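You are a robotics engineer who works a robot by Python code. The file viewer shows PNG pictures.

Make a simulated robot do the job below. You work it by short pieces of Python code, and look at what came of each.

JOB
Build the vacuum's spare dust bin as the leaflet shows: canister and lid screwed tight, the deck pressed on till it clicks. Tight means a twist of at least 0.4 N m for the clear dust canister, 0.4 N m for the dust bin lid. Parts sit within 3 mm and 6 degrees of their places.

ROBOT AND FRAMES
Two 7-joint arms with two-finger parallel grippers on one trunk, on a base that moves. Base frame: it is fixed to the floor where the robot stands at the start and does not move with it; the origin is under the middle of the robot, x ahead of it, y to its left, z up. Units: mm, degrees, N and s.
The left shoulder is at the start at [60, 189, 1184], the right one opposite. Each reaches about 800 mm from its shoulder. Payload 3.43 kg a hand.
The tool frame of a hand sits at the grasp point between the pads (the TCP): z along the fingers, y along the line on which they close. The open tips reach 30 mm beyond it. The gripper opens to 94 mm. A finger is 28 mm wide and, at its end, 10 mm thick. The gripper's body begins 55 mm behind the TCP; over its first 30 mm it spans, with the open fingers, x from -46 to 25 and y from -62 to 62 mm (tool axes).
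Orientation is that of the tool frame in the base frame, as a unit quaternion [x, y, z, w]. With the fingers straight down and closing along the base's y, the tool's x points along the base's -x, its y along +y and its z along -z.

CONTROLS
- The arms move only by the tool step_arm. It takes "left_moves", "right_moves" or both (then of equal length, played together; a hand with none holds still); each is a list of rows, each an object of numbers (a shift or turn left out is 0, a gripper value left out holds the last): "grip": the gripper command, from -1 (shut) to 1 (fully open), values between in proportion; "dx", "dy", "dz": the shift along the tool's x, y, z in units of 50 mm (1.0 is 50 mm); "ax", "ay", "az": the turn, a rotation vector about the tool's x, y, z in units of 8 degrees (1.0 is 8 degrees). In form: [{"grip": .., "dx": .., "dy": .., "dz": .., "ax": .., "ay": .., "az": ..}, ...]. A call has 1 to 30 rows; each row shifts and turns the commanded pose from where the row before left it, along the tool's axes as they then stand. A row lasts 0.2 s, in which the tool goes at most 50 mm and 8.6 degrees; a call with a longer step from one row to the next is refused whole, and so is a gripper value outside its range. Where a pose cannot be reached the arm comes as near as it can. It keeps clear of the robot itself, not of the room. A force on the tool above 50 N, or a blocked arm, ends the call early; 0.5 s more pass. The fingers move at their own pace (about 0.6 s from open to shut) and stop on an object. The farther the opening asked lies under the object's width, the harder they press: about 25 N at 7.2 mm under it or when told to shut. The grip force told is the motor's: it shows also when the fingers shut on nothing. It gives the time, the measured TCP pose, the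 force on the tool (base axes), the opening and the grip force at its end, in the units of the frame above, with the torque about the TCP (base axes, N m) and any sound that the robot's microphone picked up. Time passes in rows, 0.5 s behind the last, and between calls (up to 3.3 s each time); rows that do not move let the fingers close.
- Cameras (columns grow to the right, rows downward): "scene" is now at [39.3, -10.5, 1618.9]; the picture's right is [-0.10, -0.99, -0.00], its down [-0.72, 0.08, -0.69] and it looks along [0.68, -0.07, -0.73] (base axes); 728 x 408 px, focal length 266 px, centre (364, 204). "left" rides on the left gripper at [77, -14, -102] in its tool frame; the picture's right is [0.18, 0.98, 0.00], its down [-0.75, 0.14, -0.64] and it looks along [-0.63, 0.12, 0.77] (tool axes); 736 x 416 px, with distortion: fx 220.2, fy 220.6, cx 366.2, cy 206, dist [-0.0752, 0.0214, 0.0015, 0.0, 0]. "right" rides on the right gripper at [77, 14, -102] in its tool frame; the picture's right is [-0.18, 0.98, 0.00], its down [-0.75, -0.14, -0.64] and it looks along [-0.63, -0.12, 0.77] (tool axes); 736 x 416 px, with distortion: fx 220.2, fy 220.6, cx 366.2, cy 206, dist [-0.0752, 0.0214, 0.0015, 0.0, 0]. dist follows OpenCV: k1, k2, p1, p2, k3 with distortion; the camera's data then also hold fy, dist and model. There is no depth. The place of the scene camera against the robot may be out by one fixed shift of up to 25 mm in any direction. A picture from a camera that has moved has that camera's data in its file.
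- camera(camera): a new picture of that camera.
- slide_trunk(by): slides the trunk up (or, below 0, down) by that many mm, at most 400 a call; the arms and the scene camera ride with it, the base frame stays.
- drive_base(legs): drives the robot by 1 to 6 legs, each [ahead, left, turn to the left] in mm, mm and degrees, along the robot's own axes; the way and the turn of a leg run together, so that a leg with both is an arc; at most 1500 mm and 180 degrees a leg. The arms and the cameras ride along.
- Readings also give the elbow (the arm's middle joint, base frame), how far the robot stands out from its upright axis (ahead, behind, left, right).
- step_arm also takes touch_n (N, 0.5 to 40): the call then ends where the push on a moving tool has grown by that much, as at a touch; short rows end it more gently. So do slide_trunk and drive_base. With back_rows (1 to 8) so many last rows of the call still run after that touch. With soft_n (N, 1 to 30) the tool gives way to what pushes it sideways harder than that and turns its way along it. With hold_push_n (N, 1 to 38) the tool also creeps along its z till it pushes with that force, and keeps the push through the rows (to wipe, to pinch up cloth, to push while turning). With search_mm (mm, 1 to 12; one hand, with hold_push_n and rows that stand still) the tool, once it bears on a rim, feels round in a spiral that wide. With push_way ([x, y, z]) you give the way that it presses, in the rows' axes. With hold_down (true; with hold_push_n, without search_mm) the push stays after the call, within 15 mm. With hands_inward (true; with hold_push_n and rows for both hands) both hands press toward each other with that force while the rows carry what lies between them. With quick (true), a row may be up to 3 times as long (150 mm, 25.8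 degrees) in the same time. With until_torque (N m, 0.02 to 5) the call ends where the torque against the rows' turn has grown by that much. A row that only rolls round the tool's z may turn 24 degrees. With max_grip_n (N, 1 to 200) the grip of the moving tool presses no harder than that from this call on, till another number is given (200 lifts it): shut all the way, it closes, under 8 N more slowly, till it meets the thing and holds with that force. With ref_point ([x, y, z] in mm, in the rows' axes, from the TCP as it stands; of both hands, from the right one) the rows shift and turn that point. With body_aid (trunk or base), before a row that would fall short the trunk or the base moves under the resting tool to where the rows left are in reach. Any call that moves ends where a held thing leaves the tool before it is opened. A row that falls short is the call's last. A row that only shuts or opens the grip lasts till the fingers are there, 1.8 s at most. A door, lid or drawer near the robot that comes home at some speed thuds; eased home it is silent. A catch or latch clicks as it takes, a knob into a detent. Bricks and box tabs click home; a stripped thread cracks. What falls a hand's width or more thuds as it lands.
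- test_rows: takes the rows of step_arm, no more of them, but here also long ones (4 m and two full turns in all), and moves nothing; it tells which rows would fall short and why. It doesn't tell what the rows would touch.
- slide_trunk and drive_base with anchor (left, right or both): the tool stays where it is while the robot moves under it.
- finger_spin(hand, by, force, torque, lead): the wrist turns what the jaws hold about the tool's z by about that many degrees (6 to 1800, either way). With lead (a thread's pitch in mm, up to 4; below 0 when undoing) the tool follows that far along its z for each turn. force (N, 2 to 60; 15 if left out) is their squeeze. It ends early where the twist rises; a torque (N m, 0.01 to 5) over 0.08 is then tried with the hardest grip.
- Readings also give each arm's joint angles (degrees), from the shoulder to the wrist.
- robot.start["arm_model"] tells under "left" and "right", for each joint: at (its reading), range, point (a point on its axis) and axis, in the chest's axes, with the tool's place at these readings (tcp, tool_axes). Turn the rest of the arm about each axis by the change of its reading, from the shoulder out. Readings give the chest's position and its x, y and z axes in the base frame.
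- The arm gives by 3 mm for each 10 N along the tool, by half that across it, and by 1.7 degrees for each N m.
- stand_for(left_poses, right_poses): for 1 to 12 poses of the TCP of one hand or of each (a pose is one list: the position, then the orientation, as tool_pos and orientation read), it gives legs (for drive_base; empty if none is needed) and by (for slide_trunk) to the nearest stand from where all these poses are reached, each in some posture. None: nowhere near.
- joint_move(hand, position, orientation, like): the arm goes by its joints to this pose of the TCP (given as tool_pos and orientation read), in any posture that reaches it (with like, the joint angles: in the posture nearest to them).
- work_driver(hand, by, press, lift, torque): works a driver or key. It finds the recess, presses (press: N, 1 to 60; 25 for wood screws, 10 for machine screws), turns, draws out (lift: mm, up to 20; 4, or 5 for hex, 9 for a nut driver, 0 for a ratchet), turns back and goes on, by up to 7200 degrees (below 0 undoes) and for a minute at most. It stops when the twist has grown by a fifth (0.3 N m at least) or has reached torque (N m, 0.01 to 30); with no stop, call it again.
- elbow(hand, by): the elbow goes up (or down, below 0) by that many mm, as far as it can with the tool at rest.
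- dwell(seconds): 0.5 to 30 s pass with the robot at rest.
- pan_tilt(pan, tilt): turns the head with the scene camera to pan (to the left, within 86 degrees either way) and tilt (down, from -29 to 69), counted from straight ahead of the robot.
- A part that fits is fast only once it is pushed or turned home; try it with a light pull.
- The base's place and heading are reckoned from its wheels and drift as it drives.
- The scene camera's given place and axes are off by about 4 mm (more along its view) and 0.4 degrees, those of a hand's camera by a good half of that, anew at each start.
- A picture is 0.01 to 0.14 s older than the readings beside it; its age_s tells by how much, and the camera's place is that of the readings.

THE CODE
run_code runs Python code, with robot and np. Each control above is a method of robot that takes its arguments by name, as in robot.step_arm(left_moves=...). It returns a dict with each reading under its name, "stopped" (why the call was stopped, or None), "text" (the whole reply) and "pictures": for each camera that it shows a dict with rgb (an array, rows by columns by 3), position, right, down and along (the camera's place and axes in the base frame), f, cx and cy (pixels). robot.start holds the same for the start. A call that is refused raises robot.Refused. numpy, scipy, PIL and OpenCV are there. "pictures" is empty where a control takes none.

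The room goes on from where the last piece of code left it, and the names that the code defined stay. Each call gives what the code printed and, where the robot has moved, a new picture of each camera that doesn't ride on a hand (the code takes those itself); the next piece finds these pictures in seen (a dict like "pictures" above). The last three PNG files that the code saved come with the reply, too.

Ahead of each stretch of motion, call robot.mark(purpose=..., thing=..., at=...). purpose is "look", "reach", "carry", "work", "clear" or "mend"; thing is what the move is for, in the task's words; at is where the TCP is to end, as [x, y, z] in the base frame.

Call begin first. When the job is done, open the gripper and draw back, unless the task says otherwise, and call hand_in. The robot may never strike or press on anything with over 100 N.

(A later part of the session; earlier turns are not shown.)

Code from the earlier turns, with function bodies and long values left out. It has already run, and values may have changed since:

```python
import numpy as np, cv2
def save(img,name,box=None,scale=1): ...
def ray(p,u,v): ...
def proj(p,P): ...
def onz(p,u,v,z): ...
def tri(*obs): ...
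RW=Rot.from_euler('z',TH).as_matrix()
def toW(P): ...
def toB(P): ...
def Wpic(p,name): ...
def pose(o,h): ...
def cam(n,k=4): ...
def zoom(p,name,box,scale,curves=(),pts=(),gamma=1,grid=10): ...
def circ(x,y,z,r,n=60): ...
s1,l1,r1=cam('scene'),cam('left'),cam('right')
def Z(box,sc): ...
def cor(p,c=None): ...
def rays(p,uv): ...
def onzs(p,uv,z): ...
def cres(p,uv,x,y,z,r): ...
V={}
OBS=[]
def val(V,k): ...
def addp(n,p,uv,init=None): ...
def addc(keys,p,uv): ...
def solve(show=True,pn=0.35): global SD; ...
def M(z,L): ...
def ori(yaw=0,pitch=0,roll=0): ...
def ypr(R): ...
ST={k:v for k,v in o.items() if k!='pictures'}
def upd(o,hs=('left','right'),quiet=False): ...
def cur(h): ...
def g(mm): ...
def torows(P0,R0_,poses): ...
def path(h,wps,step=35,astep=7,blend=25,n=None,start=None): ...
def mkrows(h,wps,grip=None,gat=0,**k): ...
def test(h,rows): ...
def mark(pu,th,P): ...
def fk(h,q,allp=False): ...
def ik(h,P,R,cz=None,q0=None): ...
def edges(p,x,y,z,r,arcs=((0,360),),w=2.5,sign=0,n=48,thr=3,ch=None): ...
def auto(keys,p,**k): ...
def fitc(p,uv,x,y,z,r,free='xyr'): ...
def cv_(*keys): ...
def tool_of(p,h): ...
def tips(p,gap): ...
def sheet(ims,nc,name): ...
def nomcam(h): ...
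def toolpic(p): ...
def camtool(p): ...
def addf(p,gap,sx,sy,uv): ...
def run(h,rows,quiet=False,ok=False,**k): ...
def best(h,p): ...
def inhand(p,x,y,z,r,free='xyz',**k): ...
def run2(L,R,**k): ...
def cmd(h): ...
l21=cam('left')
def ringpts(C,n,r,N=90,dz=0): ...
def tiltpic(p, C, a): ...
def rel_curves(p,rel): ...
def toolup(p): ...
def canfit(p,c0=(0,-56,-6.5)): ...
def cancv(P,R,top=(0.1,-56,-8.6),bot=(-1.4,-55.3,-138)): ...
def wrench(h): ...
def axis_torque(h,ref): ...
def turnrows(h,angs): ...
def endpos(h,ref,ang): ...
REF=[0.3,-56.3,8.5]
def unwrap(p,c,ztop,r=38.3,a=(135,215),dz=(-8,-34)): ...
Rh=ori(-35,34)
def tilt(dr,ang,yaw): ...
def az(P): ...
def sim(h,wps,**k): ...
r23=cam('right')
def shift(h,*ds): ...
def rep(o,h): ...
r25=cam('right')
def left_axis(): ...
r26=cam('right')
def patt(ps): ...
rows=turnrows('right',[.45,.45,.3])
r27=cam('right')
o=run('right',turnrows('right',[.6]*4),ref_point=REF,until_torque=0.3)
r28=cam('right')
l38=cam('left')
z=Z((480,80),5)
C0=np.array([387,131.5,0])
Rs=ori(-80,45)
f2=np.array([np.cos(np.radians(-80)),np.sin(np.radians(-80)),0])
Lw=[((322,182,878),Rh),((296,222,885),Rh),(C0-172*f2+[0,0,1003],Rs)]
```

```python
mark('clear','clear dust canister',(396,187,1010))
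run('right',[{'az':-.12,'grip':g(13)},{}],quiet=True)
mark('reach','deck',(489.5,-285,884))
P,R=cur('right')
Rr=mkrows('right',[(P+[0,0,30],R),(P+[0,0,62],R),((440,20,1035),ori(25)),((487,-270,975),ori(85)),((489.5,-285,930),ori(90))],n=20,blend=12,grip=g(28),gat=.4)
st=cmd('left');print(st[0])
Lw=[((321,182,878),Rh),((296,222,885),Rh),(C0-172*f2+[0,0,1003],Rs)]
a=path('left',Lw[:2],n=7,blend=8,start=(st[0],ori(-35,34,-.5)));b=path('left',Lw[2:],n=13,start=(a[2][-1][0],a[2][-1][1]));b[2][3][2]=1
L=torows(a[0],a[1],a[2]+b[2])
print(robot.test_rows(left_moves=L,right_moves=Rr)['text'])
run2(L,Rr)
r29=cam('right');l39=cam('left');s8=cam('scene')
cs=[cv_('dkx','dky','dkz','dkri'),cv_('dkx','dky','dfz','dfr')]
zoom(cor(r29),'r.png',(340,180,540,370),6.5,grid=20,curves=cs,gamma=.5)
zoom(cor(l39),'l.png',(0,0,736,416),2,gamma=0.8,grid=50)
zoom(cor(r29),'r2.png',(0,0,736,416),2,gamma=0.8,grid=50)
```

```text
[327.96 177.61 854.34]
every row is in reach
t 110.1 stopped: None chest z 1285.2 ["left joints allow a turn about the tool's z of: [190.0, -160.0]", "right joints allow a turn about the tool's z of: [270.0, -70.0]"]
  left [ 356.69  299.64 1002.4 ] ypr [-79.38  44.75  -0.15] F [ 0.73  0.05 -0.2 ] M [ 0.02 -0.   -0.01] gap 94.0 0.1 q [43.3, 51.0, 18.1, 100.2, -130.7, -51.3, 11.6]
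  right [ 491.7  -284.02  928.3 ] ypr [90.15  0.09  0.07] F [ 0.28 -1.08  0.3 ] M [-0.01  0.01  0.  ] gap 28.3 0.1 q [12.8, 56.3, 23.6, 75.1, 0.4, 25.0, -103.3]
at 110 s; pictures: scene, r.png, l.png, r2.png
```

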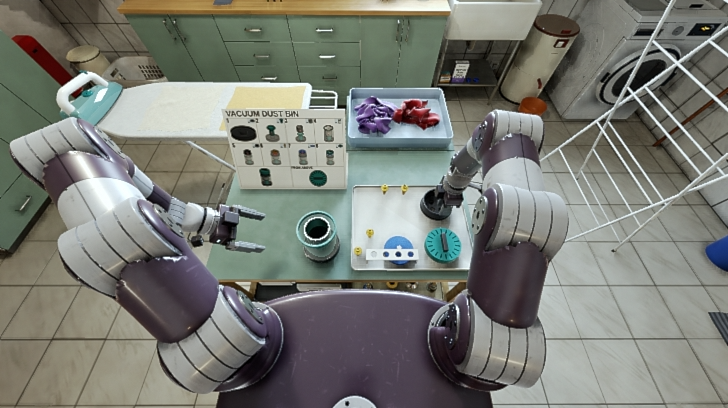

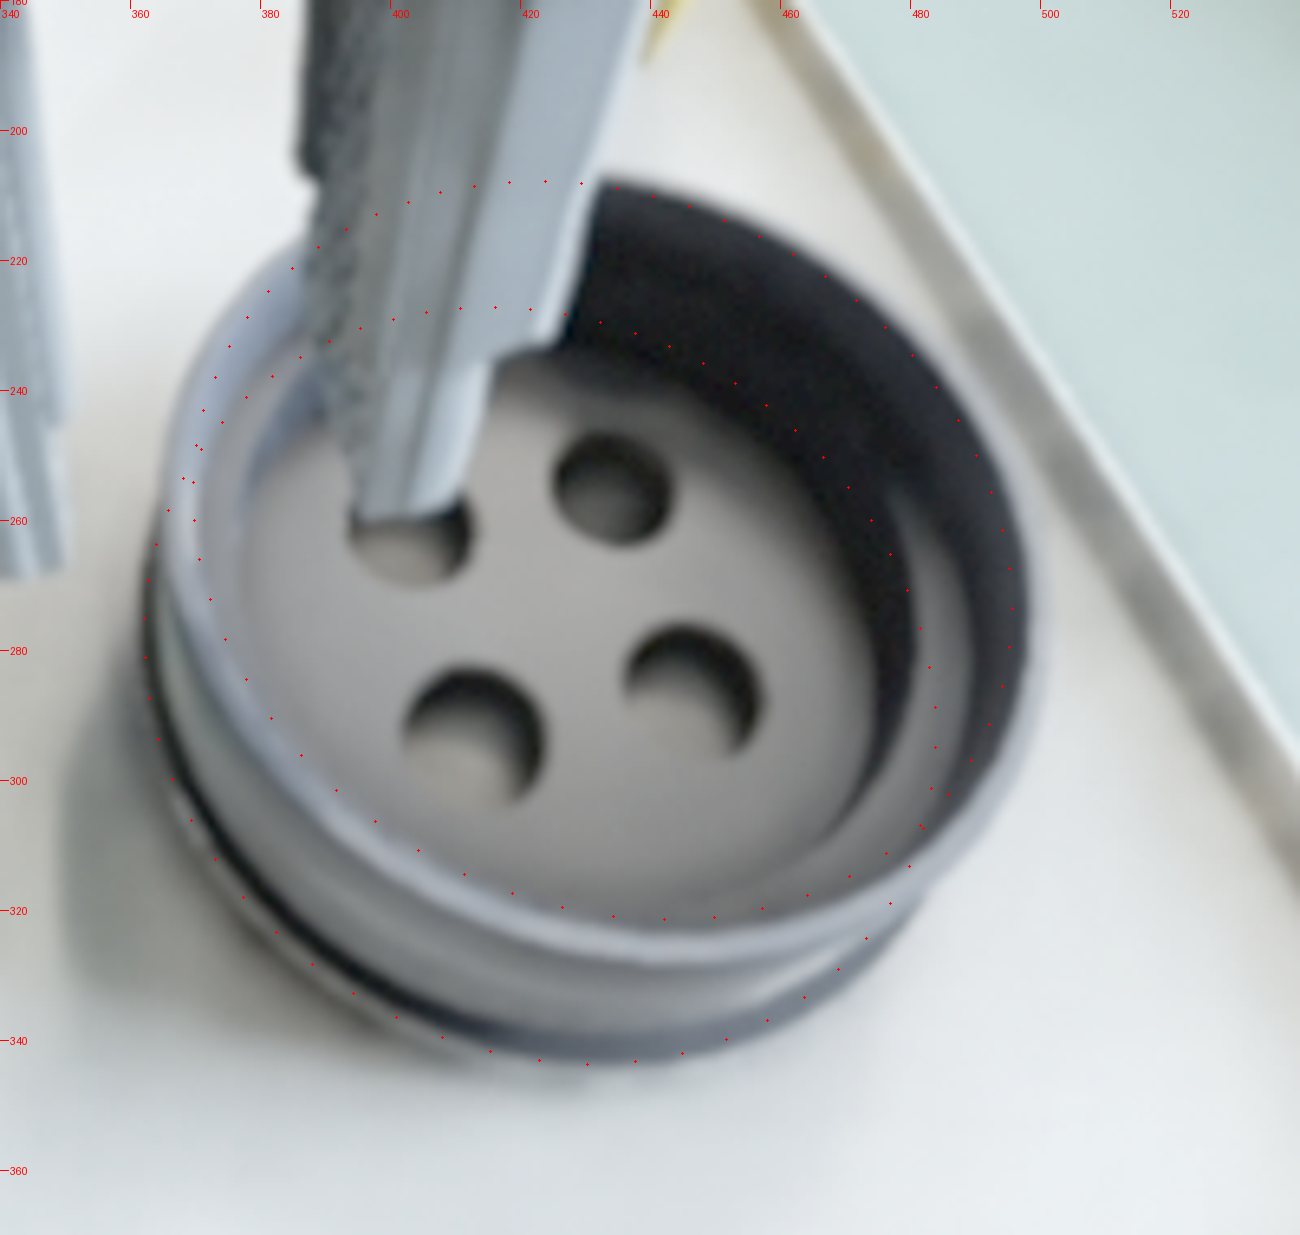

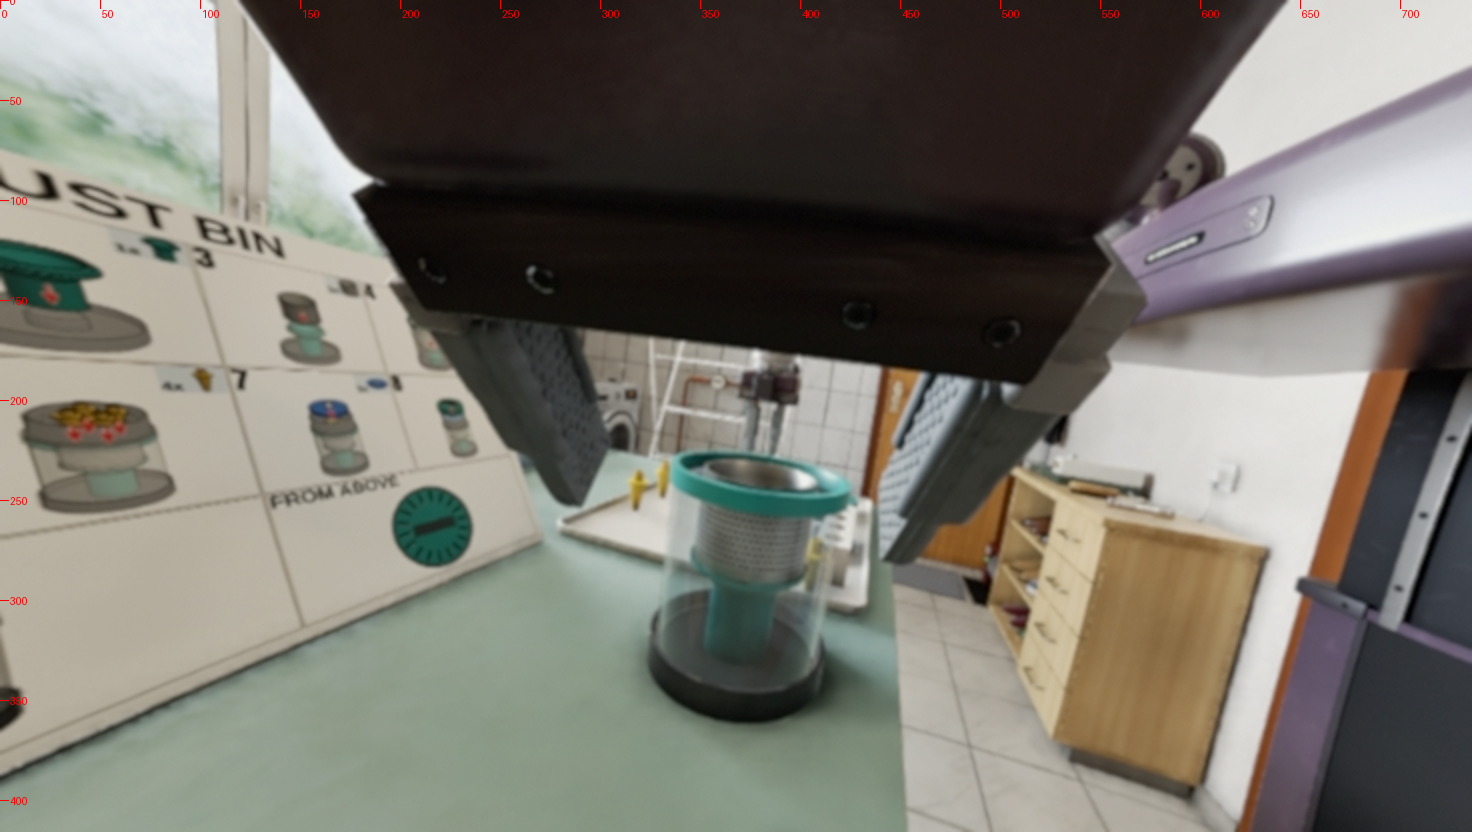

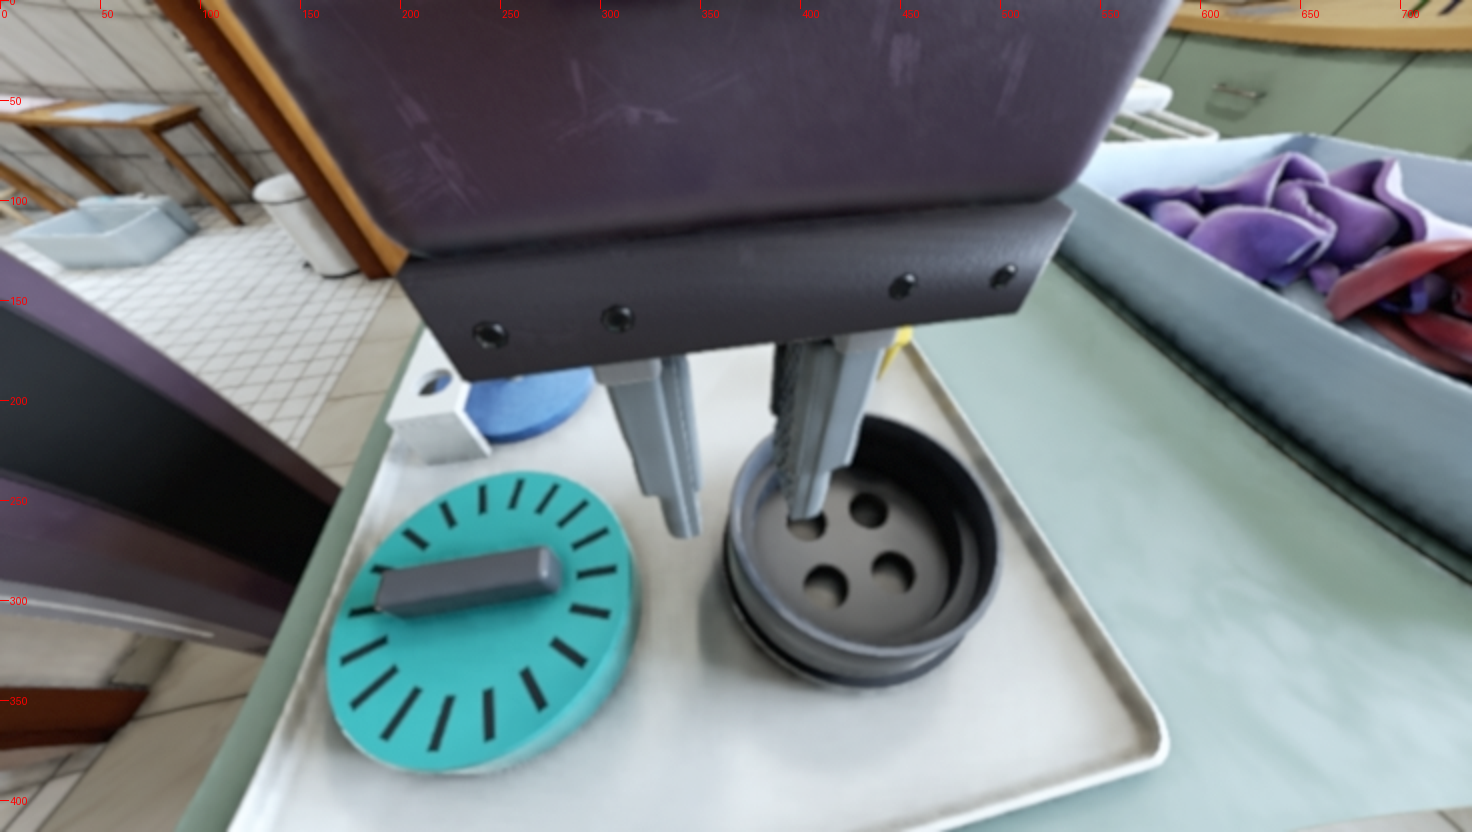

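```python
z=Z((340,180),6.5)
V.update(ldz=852,ldr=45,dflz=833)
addc(('dkx','dky','dkz','dkri'),r29,M(z,[(620,180),(740,215),(860,292),(950,395),(1010,510),(1028,630),(1010,745),(950,840),(860,900),(760,927),(650,931),(540,910),(430,868),(330,800),(250,715)]))
addc(('dkx','dky','dkz','dkro'),r29,M(z,[(280,245),(205,335),(170,440),(185,640),(260,765),(370,867),(500,933),(620,961),(740,962),(850,932),(1000,810),(1050,660)]))
addc(('dkx','dky','dfz','dfr'),r29,M(z,[(140,620),(165,770),(250,915),(380,1020),(520,1062),(660,1058),(790,1015),(890,940)]))
addc(('dkx','dky','ldz','dkri'),r29,M(z,[(950,560),(972,660),(960,760),(925,830),(230,400),(198,490)]))
addc(('dkx','dky','ldz','ldr'),r29,M(z,[(897,530),(915,620),(908,720),(870,790),(285,385),(250,455),(240,540)]))
addc(('dkx','dky','dflz','ldr'),r29,M(z,[(720,420),(800,490),(855,590),(873,690),(860,780),(300,435),(262,475)]))
H=M(z,[(412,530),(613,490),(693,692),(474,738)])
OBS.append(('p',r29,np.array(z(547,608)),('dkx','dky','dflz')));OBS.append(('p',r1,np.array(Z((350,200),14)(467,515)),('dkx','dky','dflz')))
solve(('dk','df','ld'),pn=.8)
f,rel=inhand(r29,V['dkx'],V['dky'],V['dkz'],V['dkri'],arcs=((-40,80),),sign=1,w=3,free='xy',n=72)
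Hs=np.array([onz(cor(r29),*h,V['dflz']) for h in H]);print(Hs-Hs.mean(0),Hs.mean(0))
print('hole r',fitc(r29,M(z,[(552,485),(575,440),(610,432),(655,450),(675,495),(660,535),(620,547),(575,530)]),*Hs[1],10))
```

```text
dkx=542.3(0.6) dky=-285.4(0.7) dkz=872.6(0.9) dkri=52.0(0.2) dkro=55.0(0.2) dfz=830.5(1.0) dfr=58.7(0.2) ldz=855.4(1.0) ldr=45.5(0.2) dflz=837.8(1.0)
{'left': array([ 1.81, -1.89,  4.76, -0.06,  0.13, -0.07]), 'right': array([-0.58, -0.1 , -0.86,  0.08, -0.07,  0.07]), 'scene': array([11.64,  8.75,  7.34, -0.03,  0.27, -0.15])}
big res [('left', 'Dtipz', 1.26), ('left', 'canz', 0.65), ('right', 'canz', 0.68), ('right', 'conz', 0.66), ('left', 'rimz', 0.55), ('left', 'fz', 0.57), ('left', 'fz', 0.57), ('left', 'rimz', 0.85), ('left', 'rimz', 0.62), ('left', 'floorz', 0.61), ('left', 'rimz', 1.17), ('left', 'conz', 0.67), ('left', 'cfz', 0.72), ('left', 'canzb', 0.55), ('left', 'canz', 0.62), ('left', 'canzb', 0.83), ('right', 'canz', 0.53), ('right', 'canz0', 0.5), ('left', 'Dtipz', 0.55), ('left', 'tabz', 0.53), ('left', 'Dtopz', 0.57), ('right', 'dkz', 0.5), ('right', 'dkz', 0.76), ('right', 'dkz', 0.65), ('right', 'dfz', 0.67), ('right', 'dkz', 0.78), ('right', 'dfz', 0.84), ('right', 'ldz', 0.58), ('right', 'ldz', 0.52), ('right', 'dflz', 0.58)]
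fit (array([ 543.4 , -285.11,  872.55,   51.95]), 0.14, 23) in tool [  1.81 -51.8   57.3 ]
[[-15.94  15.76   0.  ]
 [ 16.15  16.3    0.  ]
 [ 15.91 -15.96   0.  ]
 [-16.12 -16.09   0.  ]] [ 542.4  -285.87  837.83]
hole r (array([ 558.78, -269.28,  837.83,    9.74]), 0.24, 8)
at 110 s; pictures: none, as the robot has not moved
```

```python
P,R=camtool(r29);print(P);P[2]=(P[2]+cur('right')[0][2])/2
T=np.array([f[0]-52.7,f[1]-.3,0])
run('right',mkrows('right',[(T+[0,0,912],ori(90)),(T+[0,0,888],ori(90))],step=16,blend=5,start=(P,best('right',r29)[1])))
r30=cam('right');P,R=camtool(r30)
f,rel=inhand(r30,V['dkx'],V['dky'],V['dkz'],V['dkri'],arcs=((-50,80),),sign=1,w=4,free='xyz',n=72)
assert abs(ST['right_contact_force'][2])<2.5
run('right',[{'grip':-1}])
r31=cam('right');f,rel=inhand(r31,*f,arcs=((-50,80),),sign=1,w=4,free='xyz',n=72)
mark('carry','deck',(360,86,1015))
run('right',[{'dz':-.1},{'dz':-.2}])
r32=cam('right');P,R=camtool(r32);f,rel2=inhand(r32,*(P+R@rel),V['dkri'],arcs=((-50,80),),sign=1,w=4,free='xyz',n=72)
def dk_curves(p,rel):
    P,R=camtool(p);C=P+R@rel;n=-R[:,2]
    return [ringpts(C,n,V['dkri']),ringpts(C,n,V['dfr'],dz=-42)]
sheet([zoom(cor(p),None,(345,160,545,340),3.6,grid=20,curves=dk_curves(p,rel),gamma=.5) for p in(r30,r31,r32)],2,'r.png')
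```

```text
[ 491.83 -283.52  930.06]
t 111.3 stopped: None chest z 1285.2 ["right joints allow a turn about the tool's z of: [270.0, -70.0]"]
  right [ 490.36 -285.06  886.8 ] ypr [90.15  0.18  0.14] F [0.63 0.07 0.  ] M [0.01 0.04 0.02] gap 28.3 0.0 q [13.1, 63.3, 23.6, 70.1, 0.4, 23.1, -103.6]
fit (array([ 539.4 , -287.18,  873.81,   51.95]), 0.11, 24) in tool [  1.58 -50.55  13.8 ]
t 111.9 stopped: None chest z 1285.2 ["right joints allow a turn about the tool's z of: [270.0, -70.0]"]
  right [ 490.35 -285.57  887.1 ] ypr [90.15  0.11  0.23] F [0.28 0.35 0.7 ] M [ 0.07 -0.05  0.04] gap 5.0 24.7 q [13.1, 63.3, 23.6, 70.1, 0.3, 23.1, -103.6]
fit (array([ 539.76, -287.41,  873.65,   51.95]), 0.12, 26) in tool [  1.35 -50.87  14.2 ]
t 112.8 stopped: None chest z 1285.2 ["right joints allow a turn about the tool's z of: [270.0, -70.0]"]
  right [ 489.48 -287.74  903.1 ] ypr [90.15  0.12  0.39] F [ 0.55 -0.32 -1.1 ] M [0.01 0.08 0.02] gap 4.9 25.2 q [13.1, 60.6, 23.7, 72.0, 0.2, 24.0, -103.5]
fit (array([ 539.89, -287.69,  889.85,   51.95]), 0.17, 26) in tool [  1.13 -51.48  15.21]
at 113 s; pictures: scene, r.png
```

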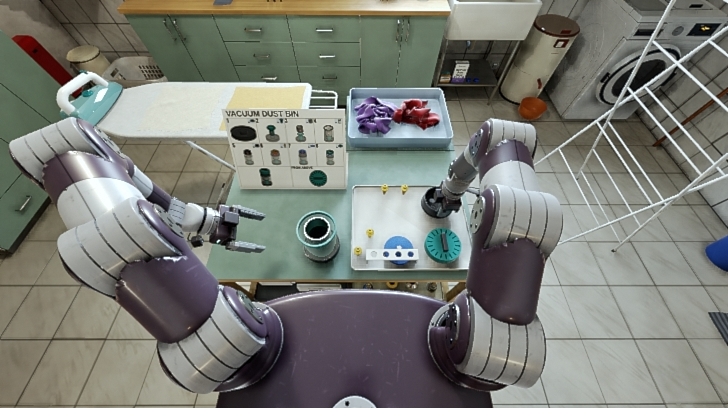

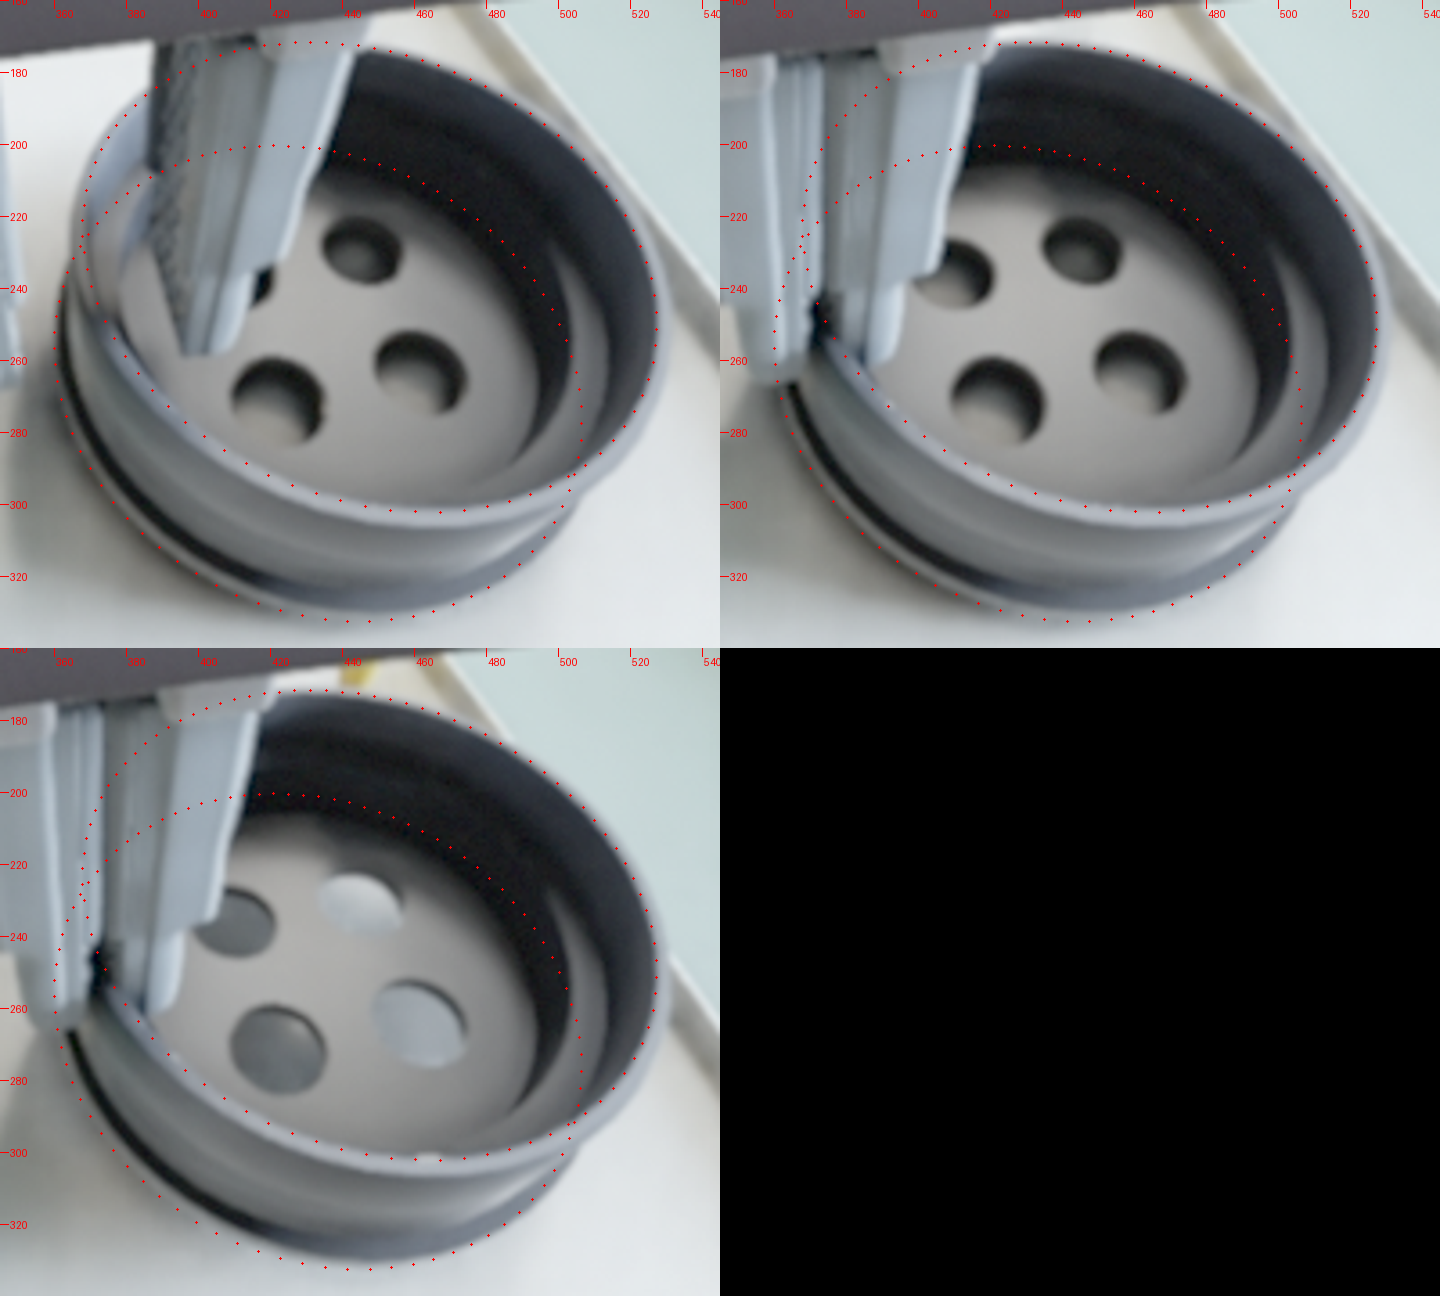

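```python
fb,_=inhand(l39,387,131,V['tabz'],V['rimro'],free='xy',arcs=((15,185),),sign=1,w=5,n=72)
fc,_=inhand(r28,386,132,961,V['canro'],free='xy',arcs=((200,320),),sign=1,w=4,n=72,ch=(1,-.5,0))
C0=np.array([(fb[0]+fc[0])/2,(fb[1]+fc[1])/2,0]);print(C0)
Rd=ori(90);T=C0-(Rd@rel2)*[1,1,0]
mark('carry','deck',T+[0,0,1015])
rows=mkrows('right',[((480,-270,950),Rd),((385,0,1048),Rd),(T+[0,0,1048],Rd),(T+[0,0,1031],Rd)],step=32,blend=14,start=best('right',r32))
test('right',rows);run('right',rows)
r33=cam('right');l40=cam('left');P,R=camtool(r33);print(P,ypr(R))
f,rel3=inhand(r33,*(P+R@rel2),V['dkri'],arcs=((-50,80),),sign=1,w=4,free='xyz',n=72)
cs=[circ(*C0[:2],961,V['canro']),circ(*f)]
zoom(cor(r33),'r.png',(345,160,545,370),6,grid=20,curves=cs,gamma=.6)
zoom(cor(l40),'l.png',(315,165,445,270),11,gamma=0.7,grid=20,curves=cs)
```

```text
fit (array([386.07, 133.1 , 824.33,  62.89]), 0.4, 29) in tool [  5.75  -0.26 245.78]
fit (array([386.98, 130.82, 961.  ,  60.45]), 0.32, 24) in tool [ -1.97 -56.46   8.62]
[386.52 131.96   0.  ]
TEST every row is in reach
t 117.1 stopped: None chest z 1283.7 ["right joints allow a turn about the tool's z of: [210.0, -130.0]"]
  right [ 336.37  134.75 1029.2 ] ypr [89.58 -0.41 -0.04] F [-0.69 -0.36 -2.2 ] M [0.02 0.05 0.  ] gap 4.9 25.0 q [-49.6, 38.4, 24.5, 86.5, -0.6, 30.8, -39.6]
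[ 335.65  135.88 1029.9 ] [89.64 -0.52 -0.  ]
fit (array([ 386.69,  133.72, 1014.84,   51.95]), 0.16, 26) in tool [  1.7  -51.05  15.07]
at 117 s; pictures: scene, r.png, l.png
```

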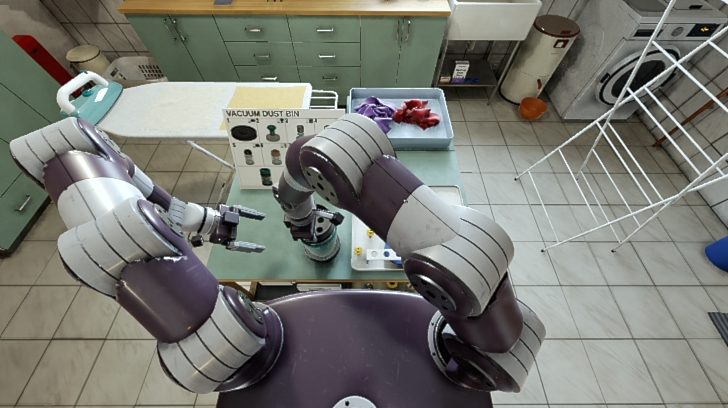

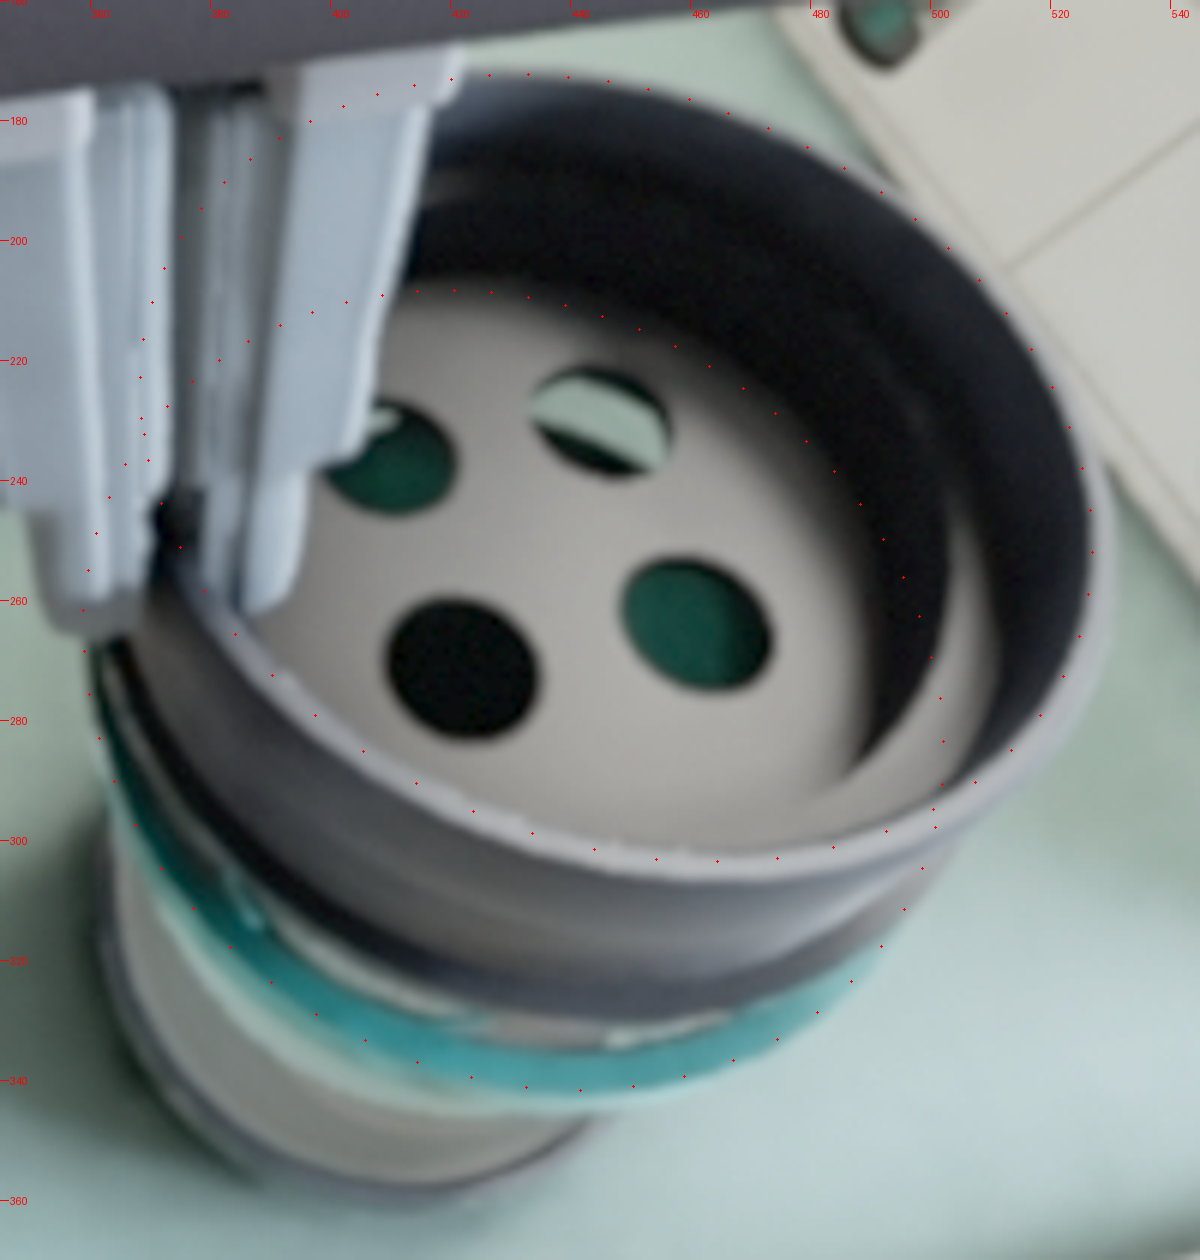

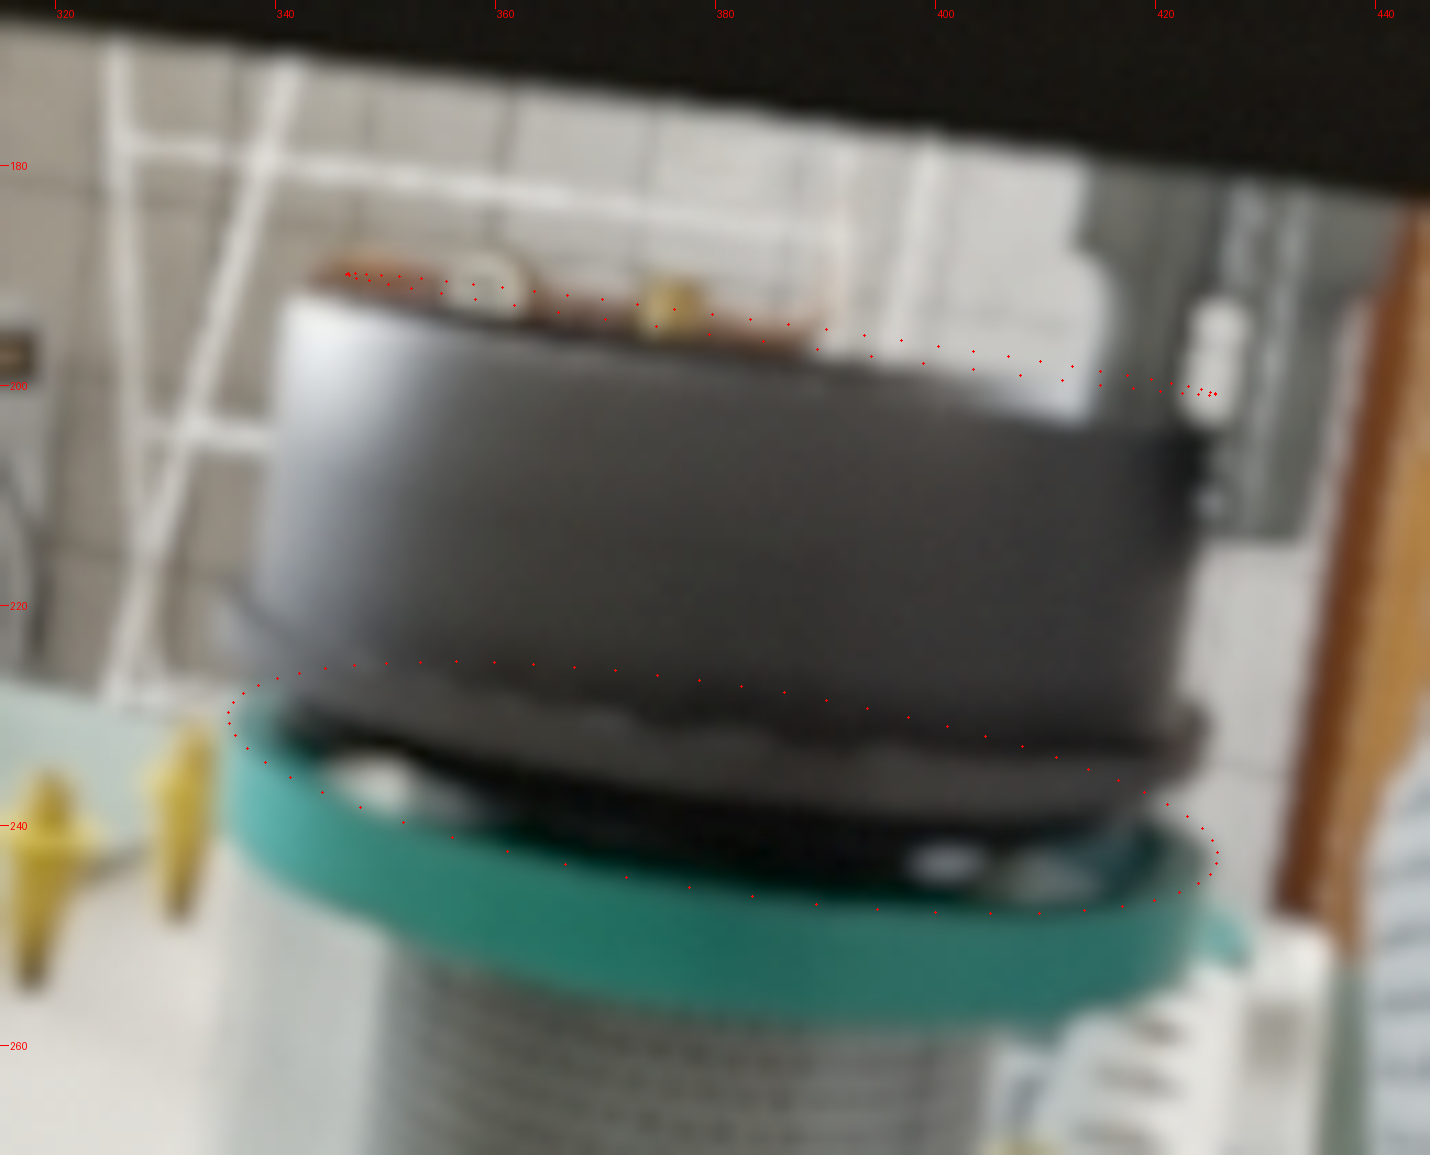

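```python
z=Z((345,160),6)
uvf=M(z,[(135,770),(200,880),(290,950),(400,995),(500,1016),(620,1021),(720,1010),(820,972),(900,915),(945,855)])
uvr=M(z,[(290,960),(400,1017),(500,1043),(600,1048),(700,1035),(790,1000)])
print('flange',fitc(r33,uvf,387,133,978,58.7,'xy'),fitc(r33,uvf,387,133,978,58.7,'xyr'))
print('ring inner',fitc(r33,uvr,387,133,961,V['canri'],'xy'))
fo,_=inhand(r33,386.5,132,961,V['canro'],free='xy',arcs=((225,310),),sign=1,w=3,n=72,ch=(1,0,0))
# the flange as it stood on the tray, against the rim's centre
f0,_=inhand(r31,539.8,-287.4,873.6,V['dkri'],arcs=((-50,80),),sign=1,w=3,free='xyz',n=72)
for p in(r32,r33):
    P,R=camtool(p);ft,_=inhand(p,*(P+R@rel3),V['dkri'],arcs=((-50,80),(215,300)),sign=1,w=2.5,free='xyz',n=72)
    ff,_=inhand(p,ft[0],ft[1],ft[2]-37,58.5,free='xy',arcs=((205,310),),sign=1,w=2.5,n=72)
```

```text
flange (array([384.81, 133.62, 978.  ,  58.7 ]), 1.53, 10) (array([385.97, 140.73, 978.  ,  65.24]), 1.35, 10)
ring inner (array([386.92, 130.87, 961.  ,  55.65]), 0.9, 6)
fit (array([386.46, 131.37, 961.  ,  60.45]), 0.16, 17) in tool [  3.56 -50.84  68.94]
fit (array([ 539.74, -287.42,  873.67,   51.95]), 0.12, 26) in tool [  1.36 -50.85  14.18]
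fit (array([ 540.33, -287.5 ,  889.47,   51.95]), 0.2, 42) in tool [  0.94 -51.92  15.59]
fit (array([ 540.72, -287.99,  852.47,   58.5 ]), 0.25, 21) in tool [  1.49 -52.58  52.59]
fit (array([ 387.75,  134.36, 1013.87,   51.95]), 0.22, 43) in tool [  1.05 -52.11  16.05]
fit (array([387.98, 133.62, 976.87,  58.5 ]), 0.68, 21) in tool [  1.45 -52.34  53.05]
at 117 s; pictures: none, as the robot has not moved
```

```python
P,R=best('right',r33);R2=ori(89.6,0,0);d=np.array([-1.4,-2.6])
rows=torows(P,R,[(P+[d[0],d[1],-dz],R2) for dz in np.r_[.3,np.arange(1,12)*1.6]])
o=run('right',rows,touch_n=6)
r34=cam('right');l41=cam('left');P,R=camtool(r34);print(P,ypr(R))
ft,_=inhand(r34,*(P+R@rel3),V['dkri'],arcs=((-50,80),(215,300)),sign=1,w=3.5,free='xyz',n=72)
zoom(cor(r34),'r.png',(345,160,545,370),5,grid=20,gamma=.6)
zoom(cor(l41),'l.png',(315,165,445,270),10,gamma=0.7,grid=20)
```

```text
t 119.8 stopped: stopped in row 11 (right hand): the force on the tool changed by as much as was asked; the commanded pose now lies on the row's line, as far along as the tool got chest z 1283.6 ["right joints allow a turn about the tool's z of: [210.0, -130.0]", 'heard: snap', "stopped in row 11 (right hand): the force on the tool changed by as much as was asked; the commanded pose now lies on the row's line, as far along as the tool got"]
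  right [ 333.81  130.9  1016.6 ] ypr [89.58  0.2  -0.43] F [ 0.29 -0.57 -2.3 ] M [ 0.05  0.04 -0.06] gap 4.9 24.7 q [-49.4, 38.9, 25.6, 86.9, -0.5, 28.1, -39.7]
[ 334.11  133.72 1018.96] [89.59  0.1  -0.47]
fit (array([ 385.42,  131.95, 1004.51,   51.95]), 0.25, 43) in tool [  1.43 -51.2   14.87]
at 120 s; pictures: scene, r.png, l.png
```

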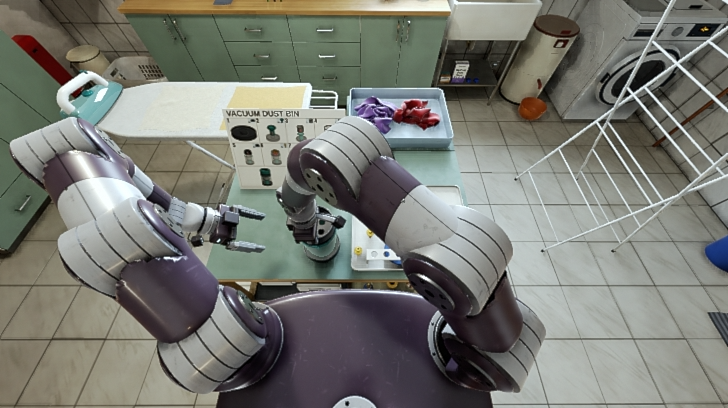

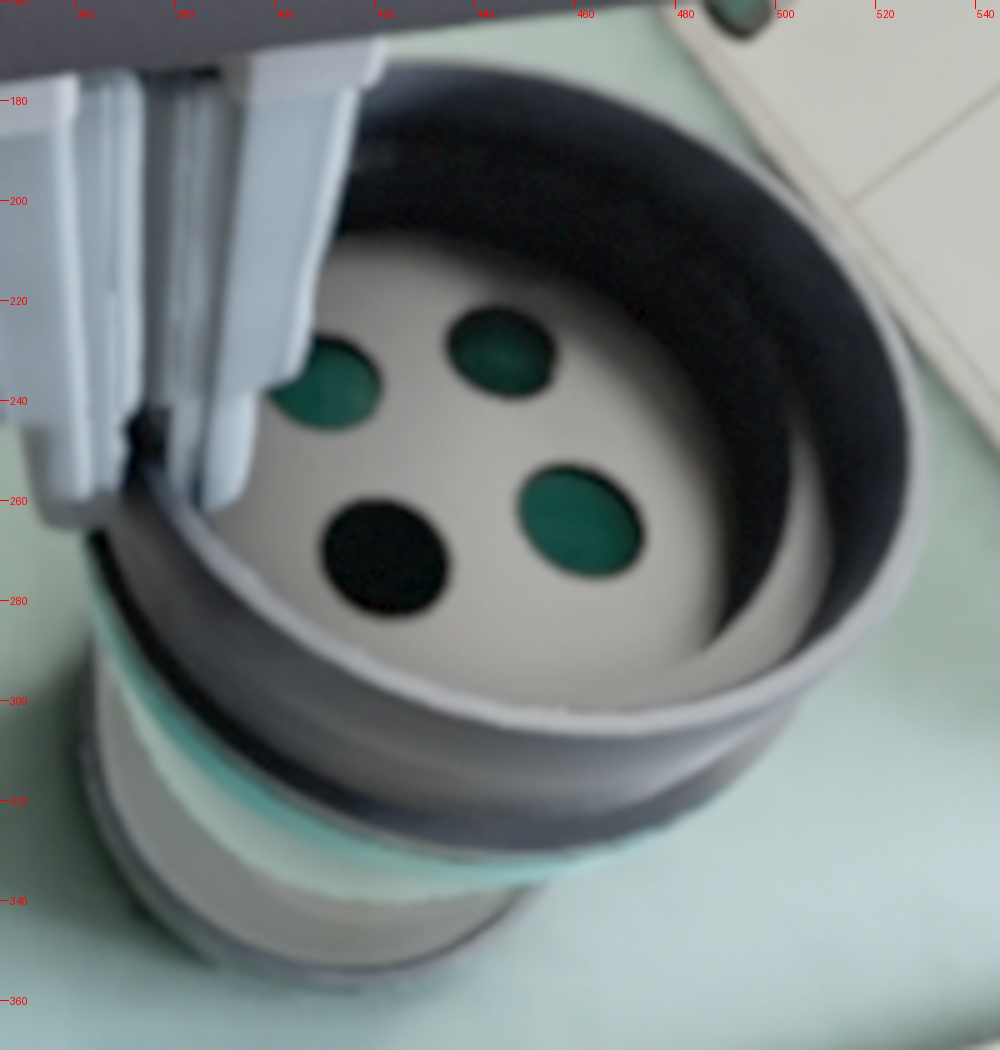

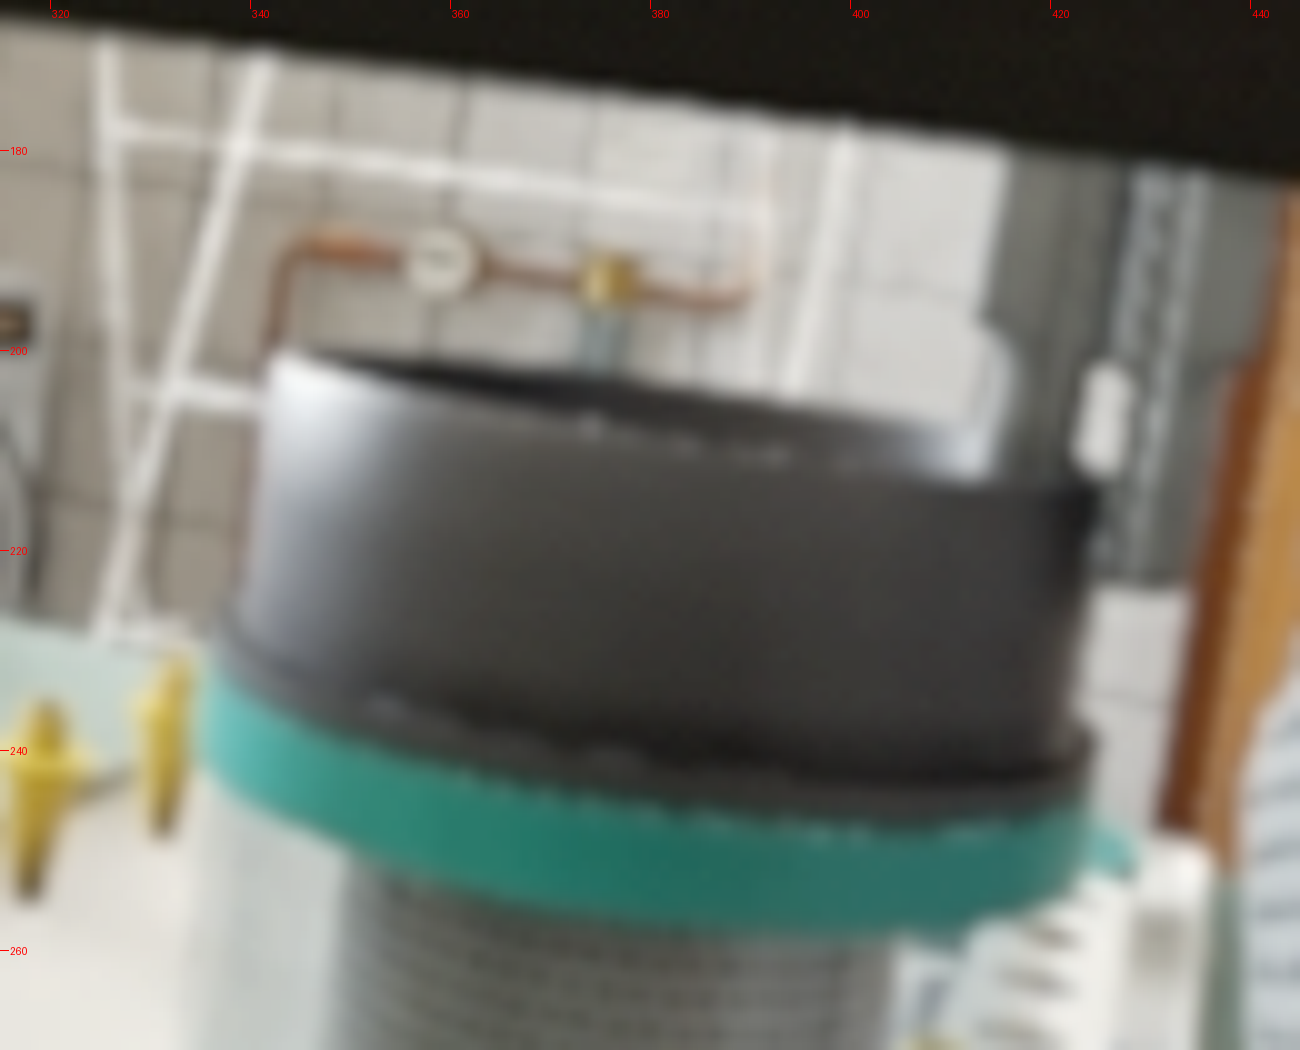

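```python
mark('work','deck',(334,132,1017))
o=run('right',[{'dz':.06},{'dz':.06}])
l42=cam('left')
o=run('right',[{'dz':-.08},{'dz':-.075},{},{},{}]);print(np.array(o['right_mean force'])@RW)
l43=cam('left')
sheet([zoom(cor(p),None,(315,190,445,370),5.5,gamma=0.7,grid=20) for p in(l42,l43)],2,'l.png')
```

```text
t 120.4 stopped: None chest z 1284.1 ["right joints allow a turn about the tool's z of: [210.0, -130.0]"]
  right [ 333.64  131.04 1016.5 ] ypr [89.58  0.2  -0.43] F [-0.66 -2.62 12.1 ] M [-0.08  0.12 -0.04] gap 4.9 24.9 q [-49.4, 39.2, 25.6, 86.6, -0.6, 28.2, -39.6]
t 121.5 stopped: None chest z 1282.9 ["right joints allow a turn about the tool's z of: [210.0, -130.0]"]
  right [ 334.45  131.48 1018.5 ] ypr [89.74 -0.09 -0.07] F [-0.01 -0.51 -4.5 ] M [-0.    0.14  0.01] gap 5.0 25.3 q [-49.4, 38.9, 25.5, 86.8, -0.3, 28.5, -40.1]
[ 0.07 -0.18 -4.53]
at 122 s; pictures: scene, l.png
```

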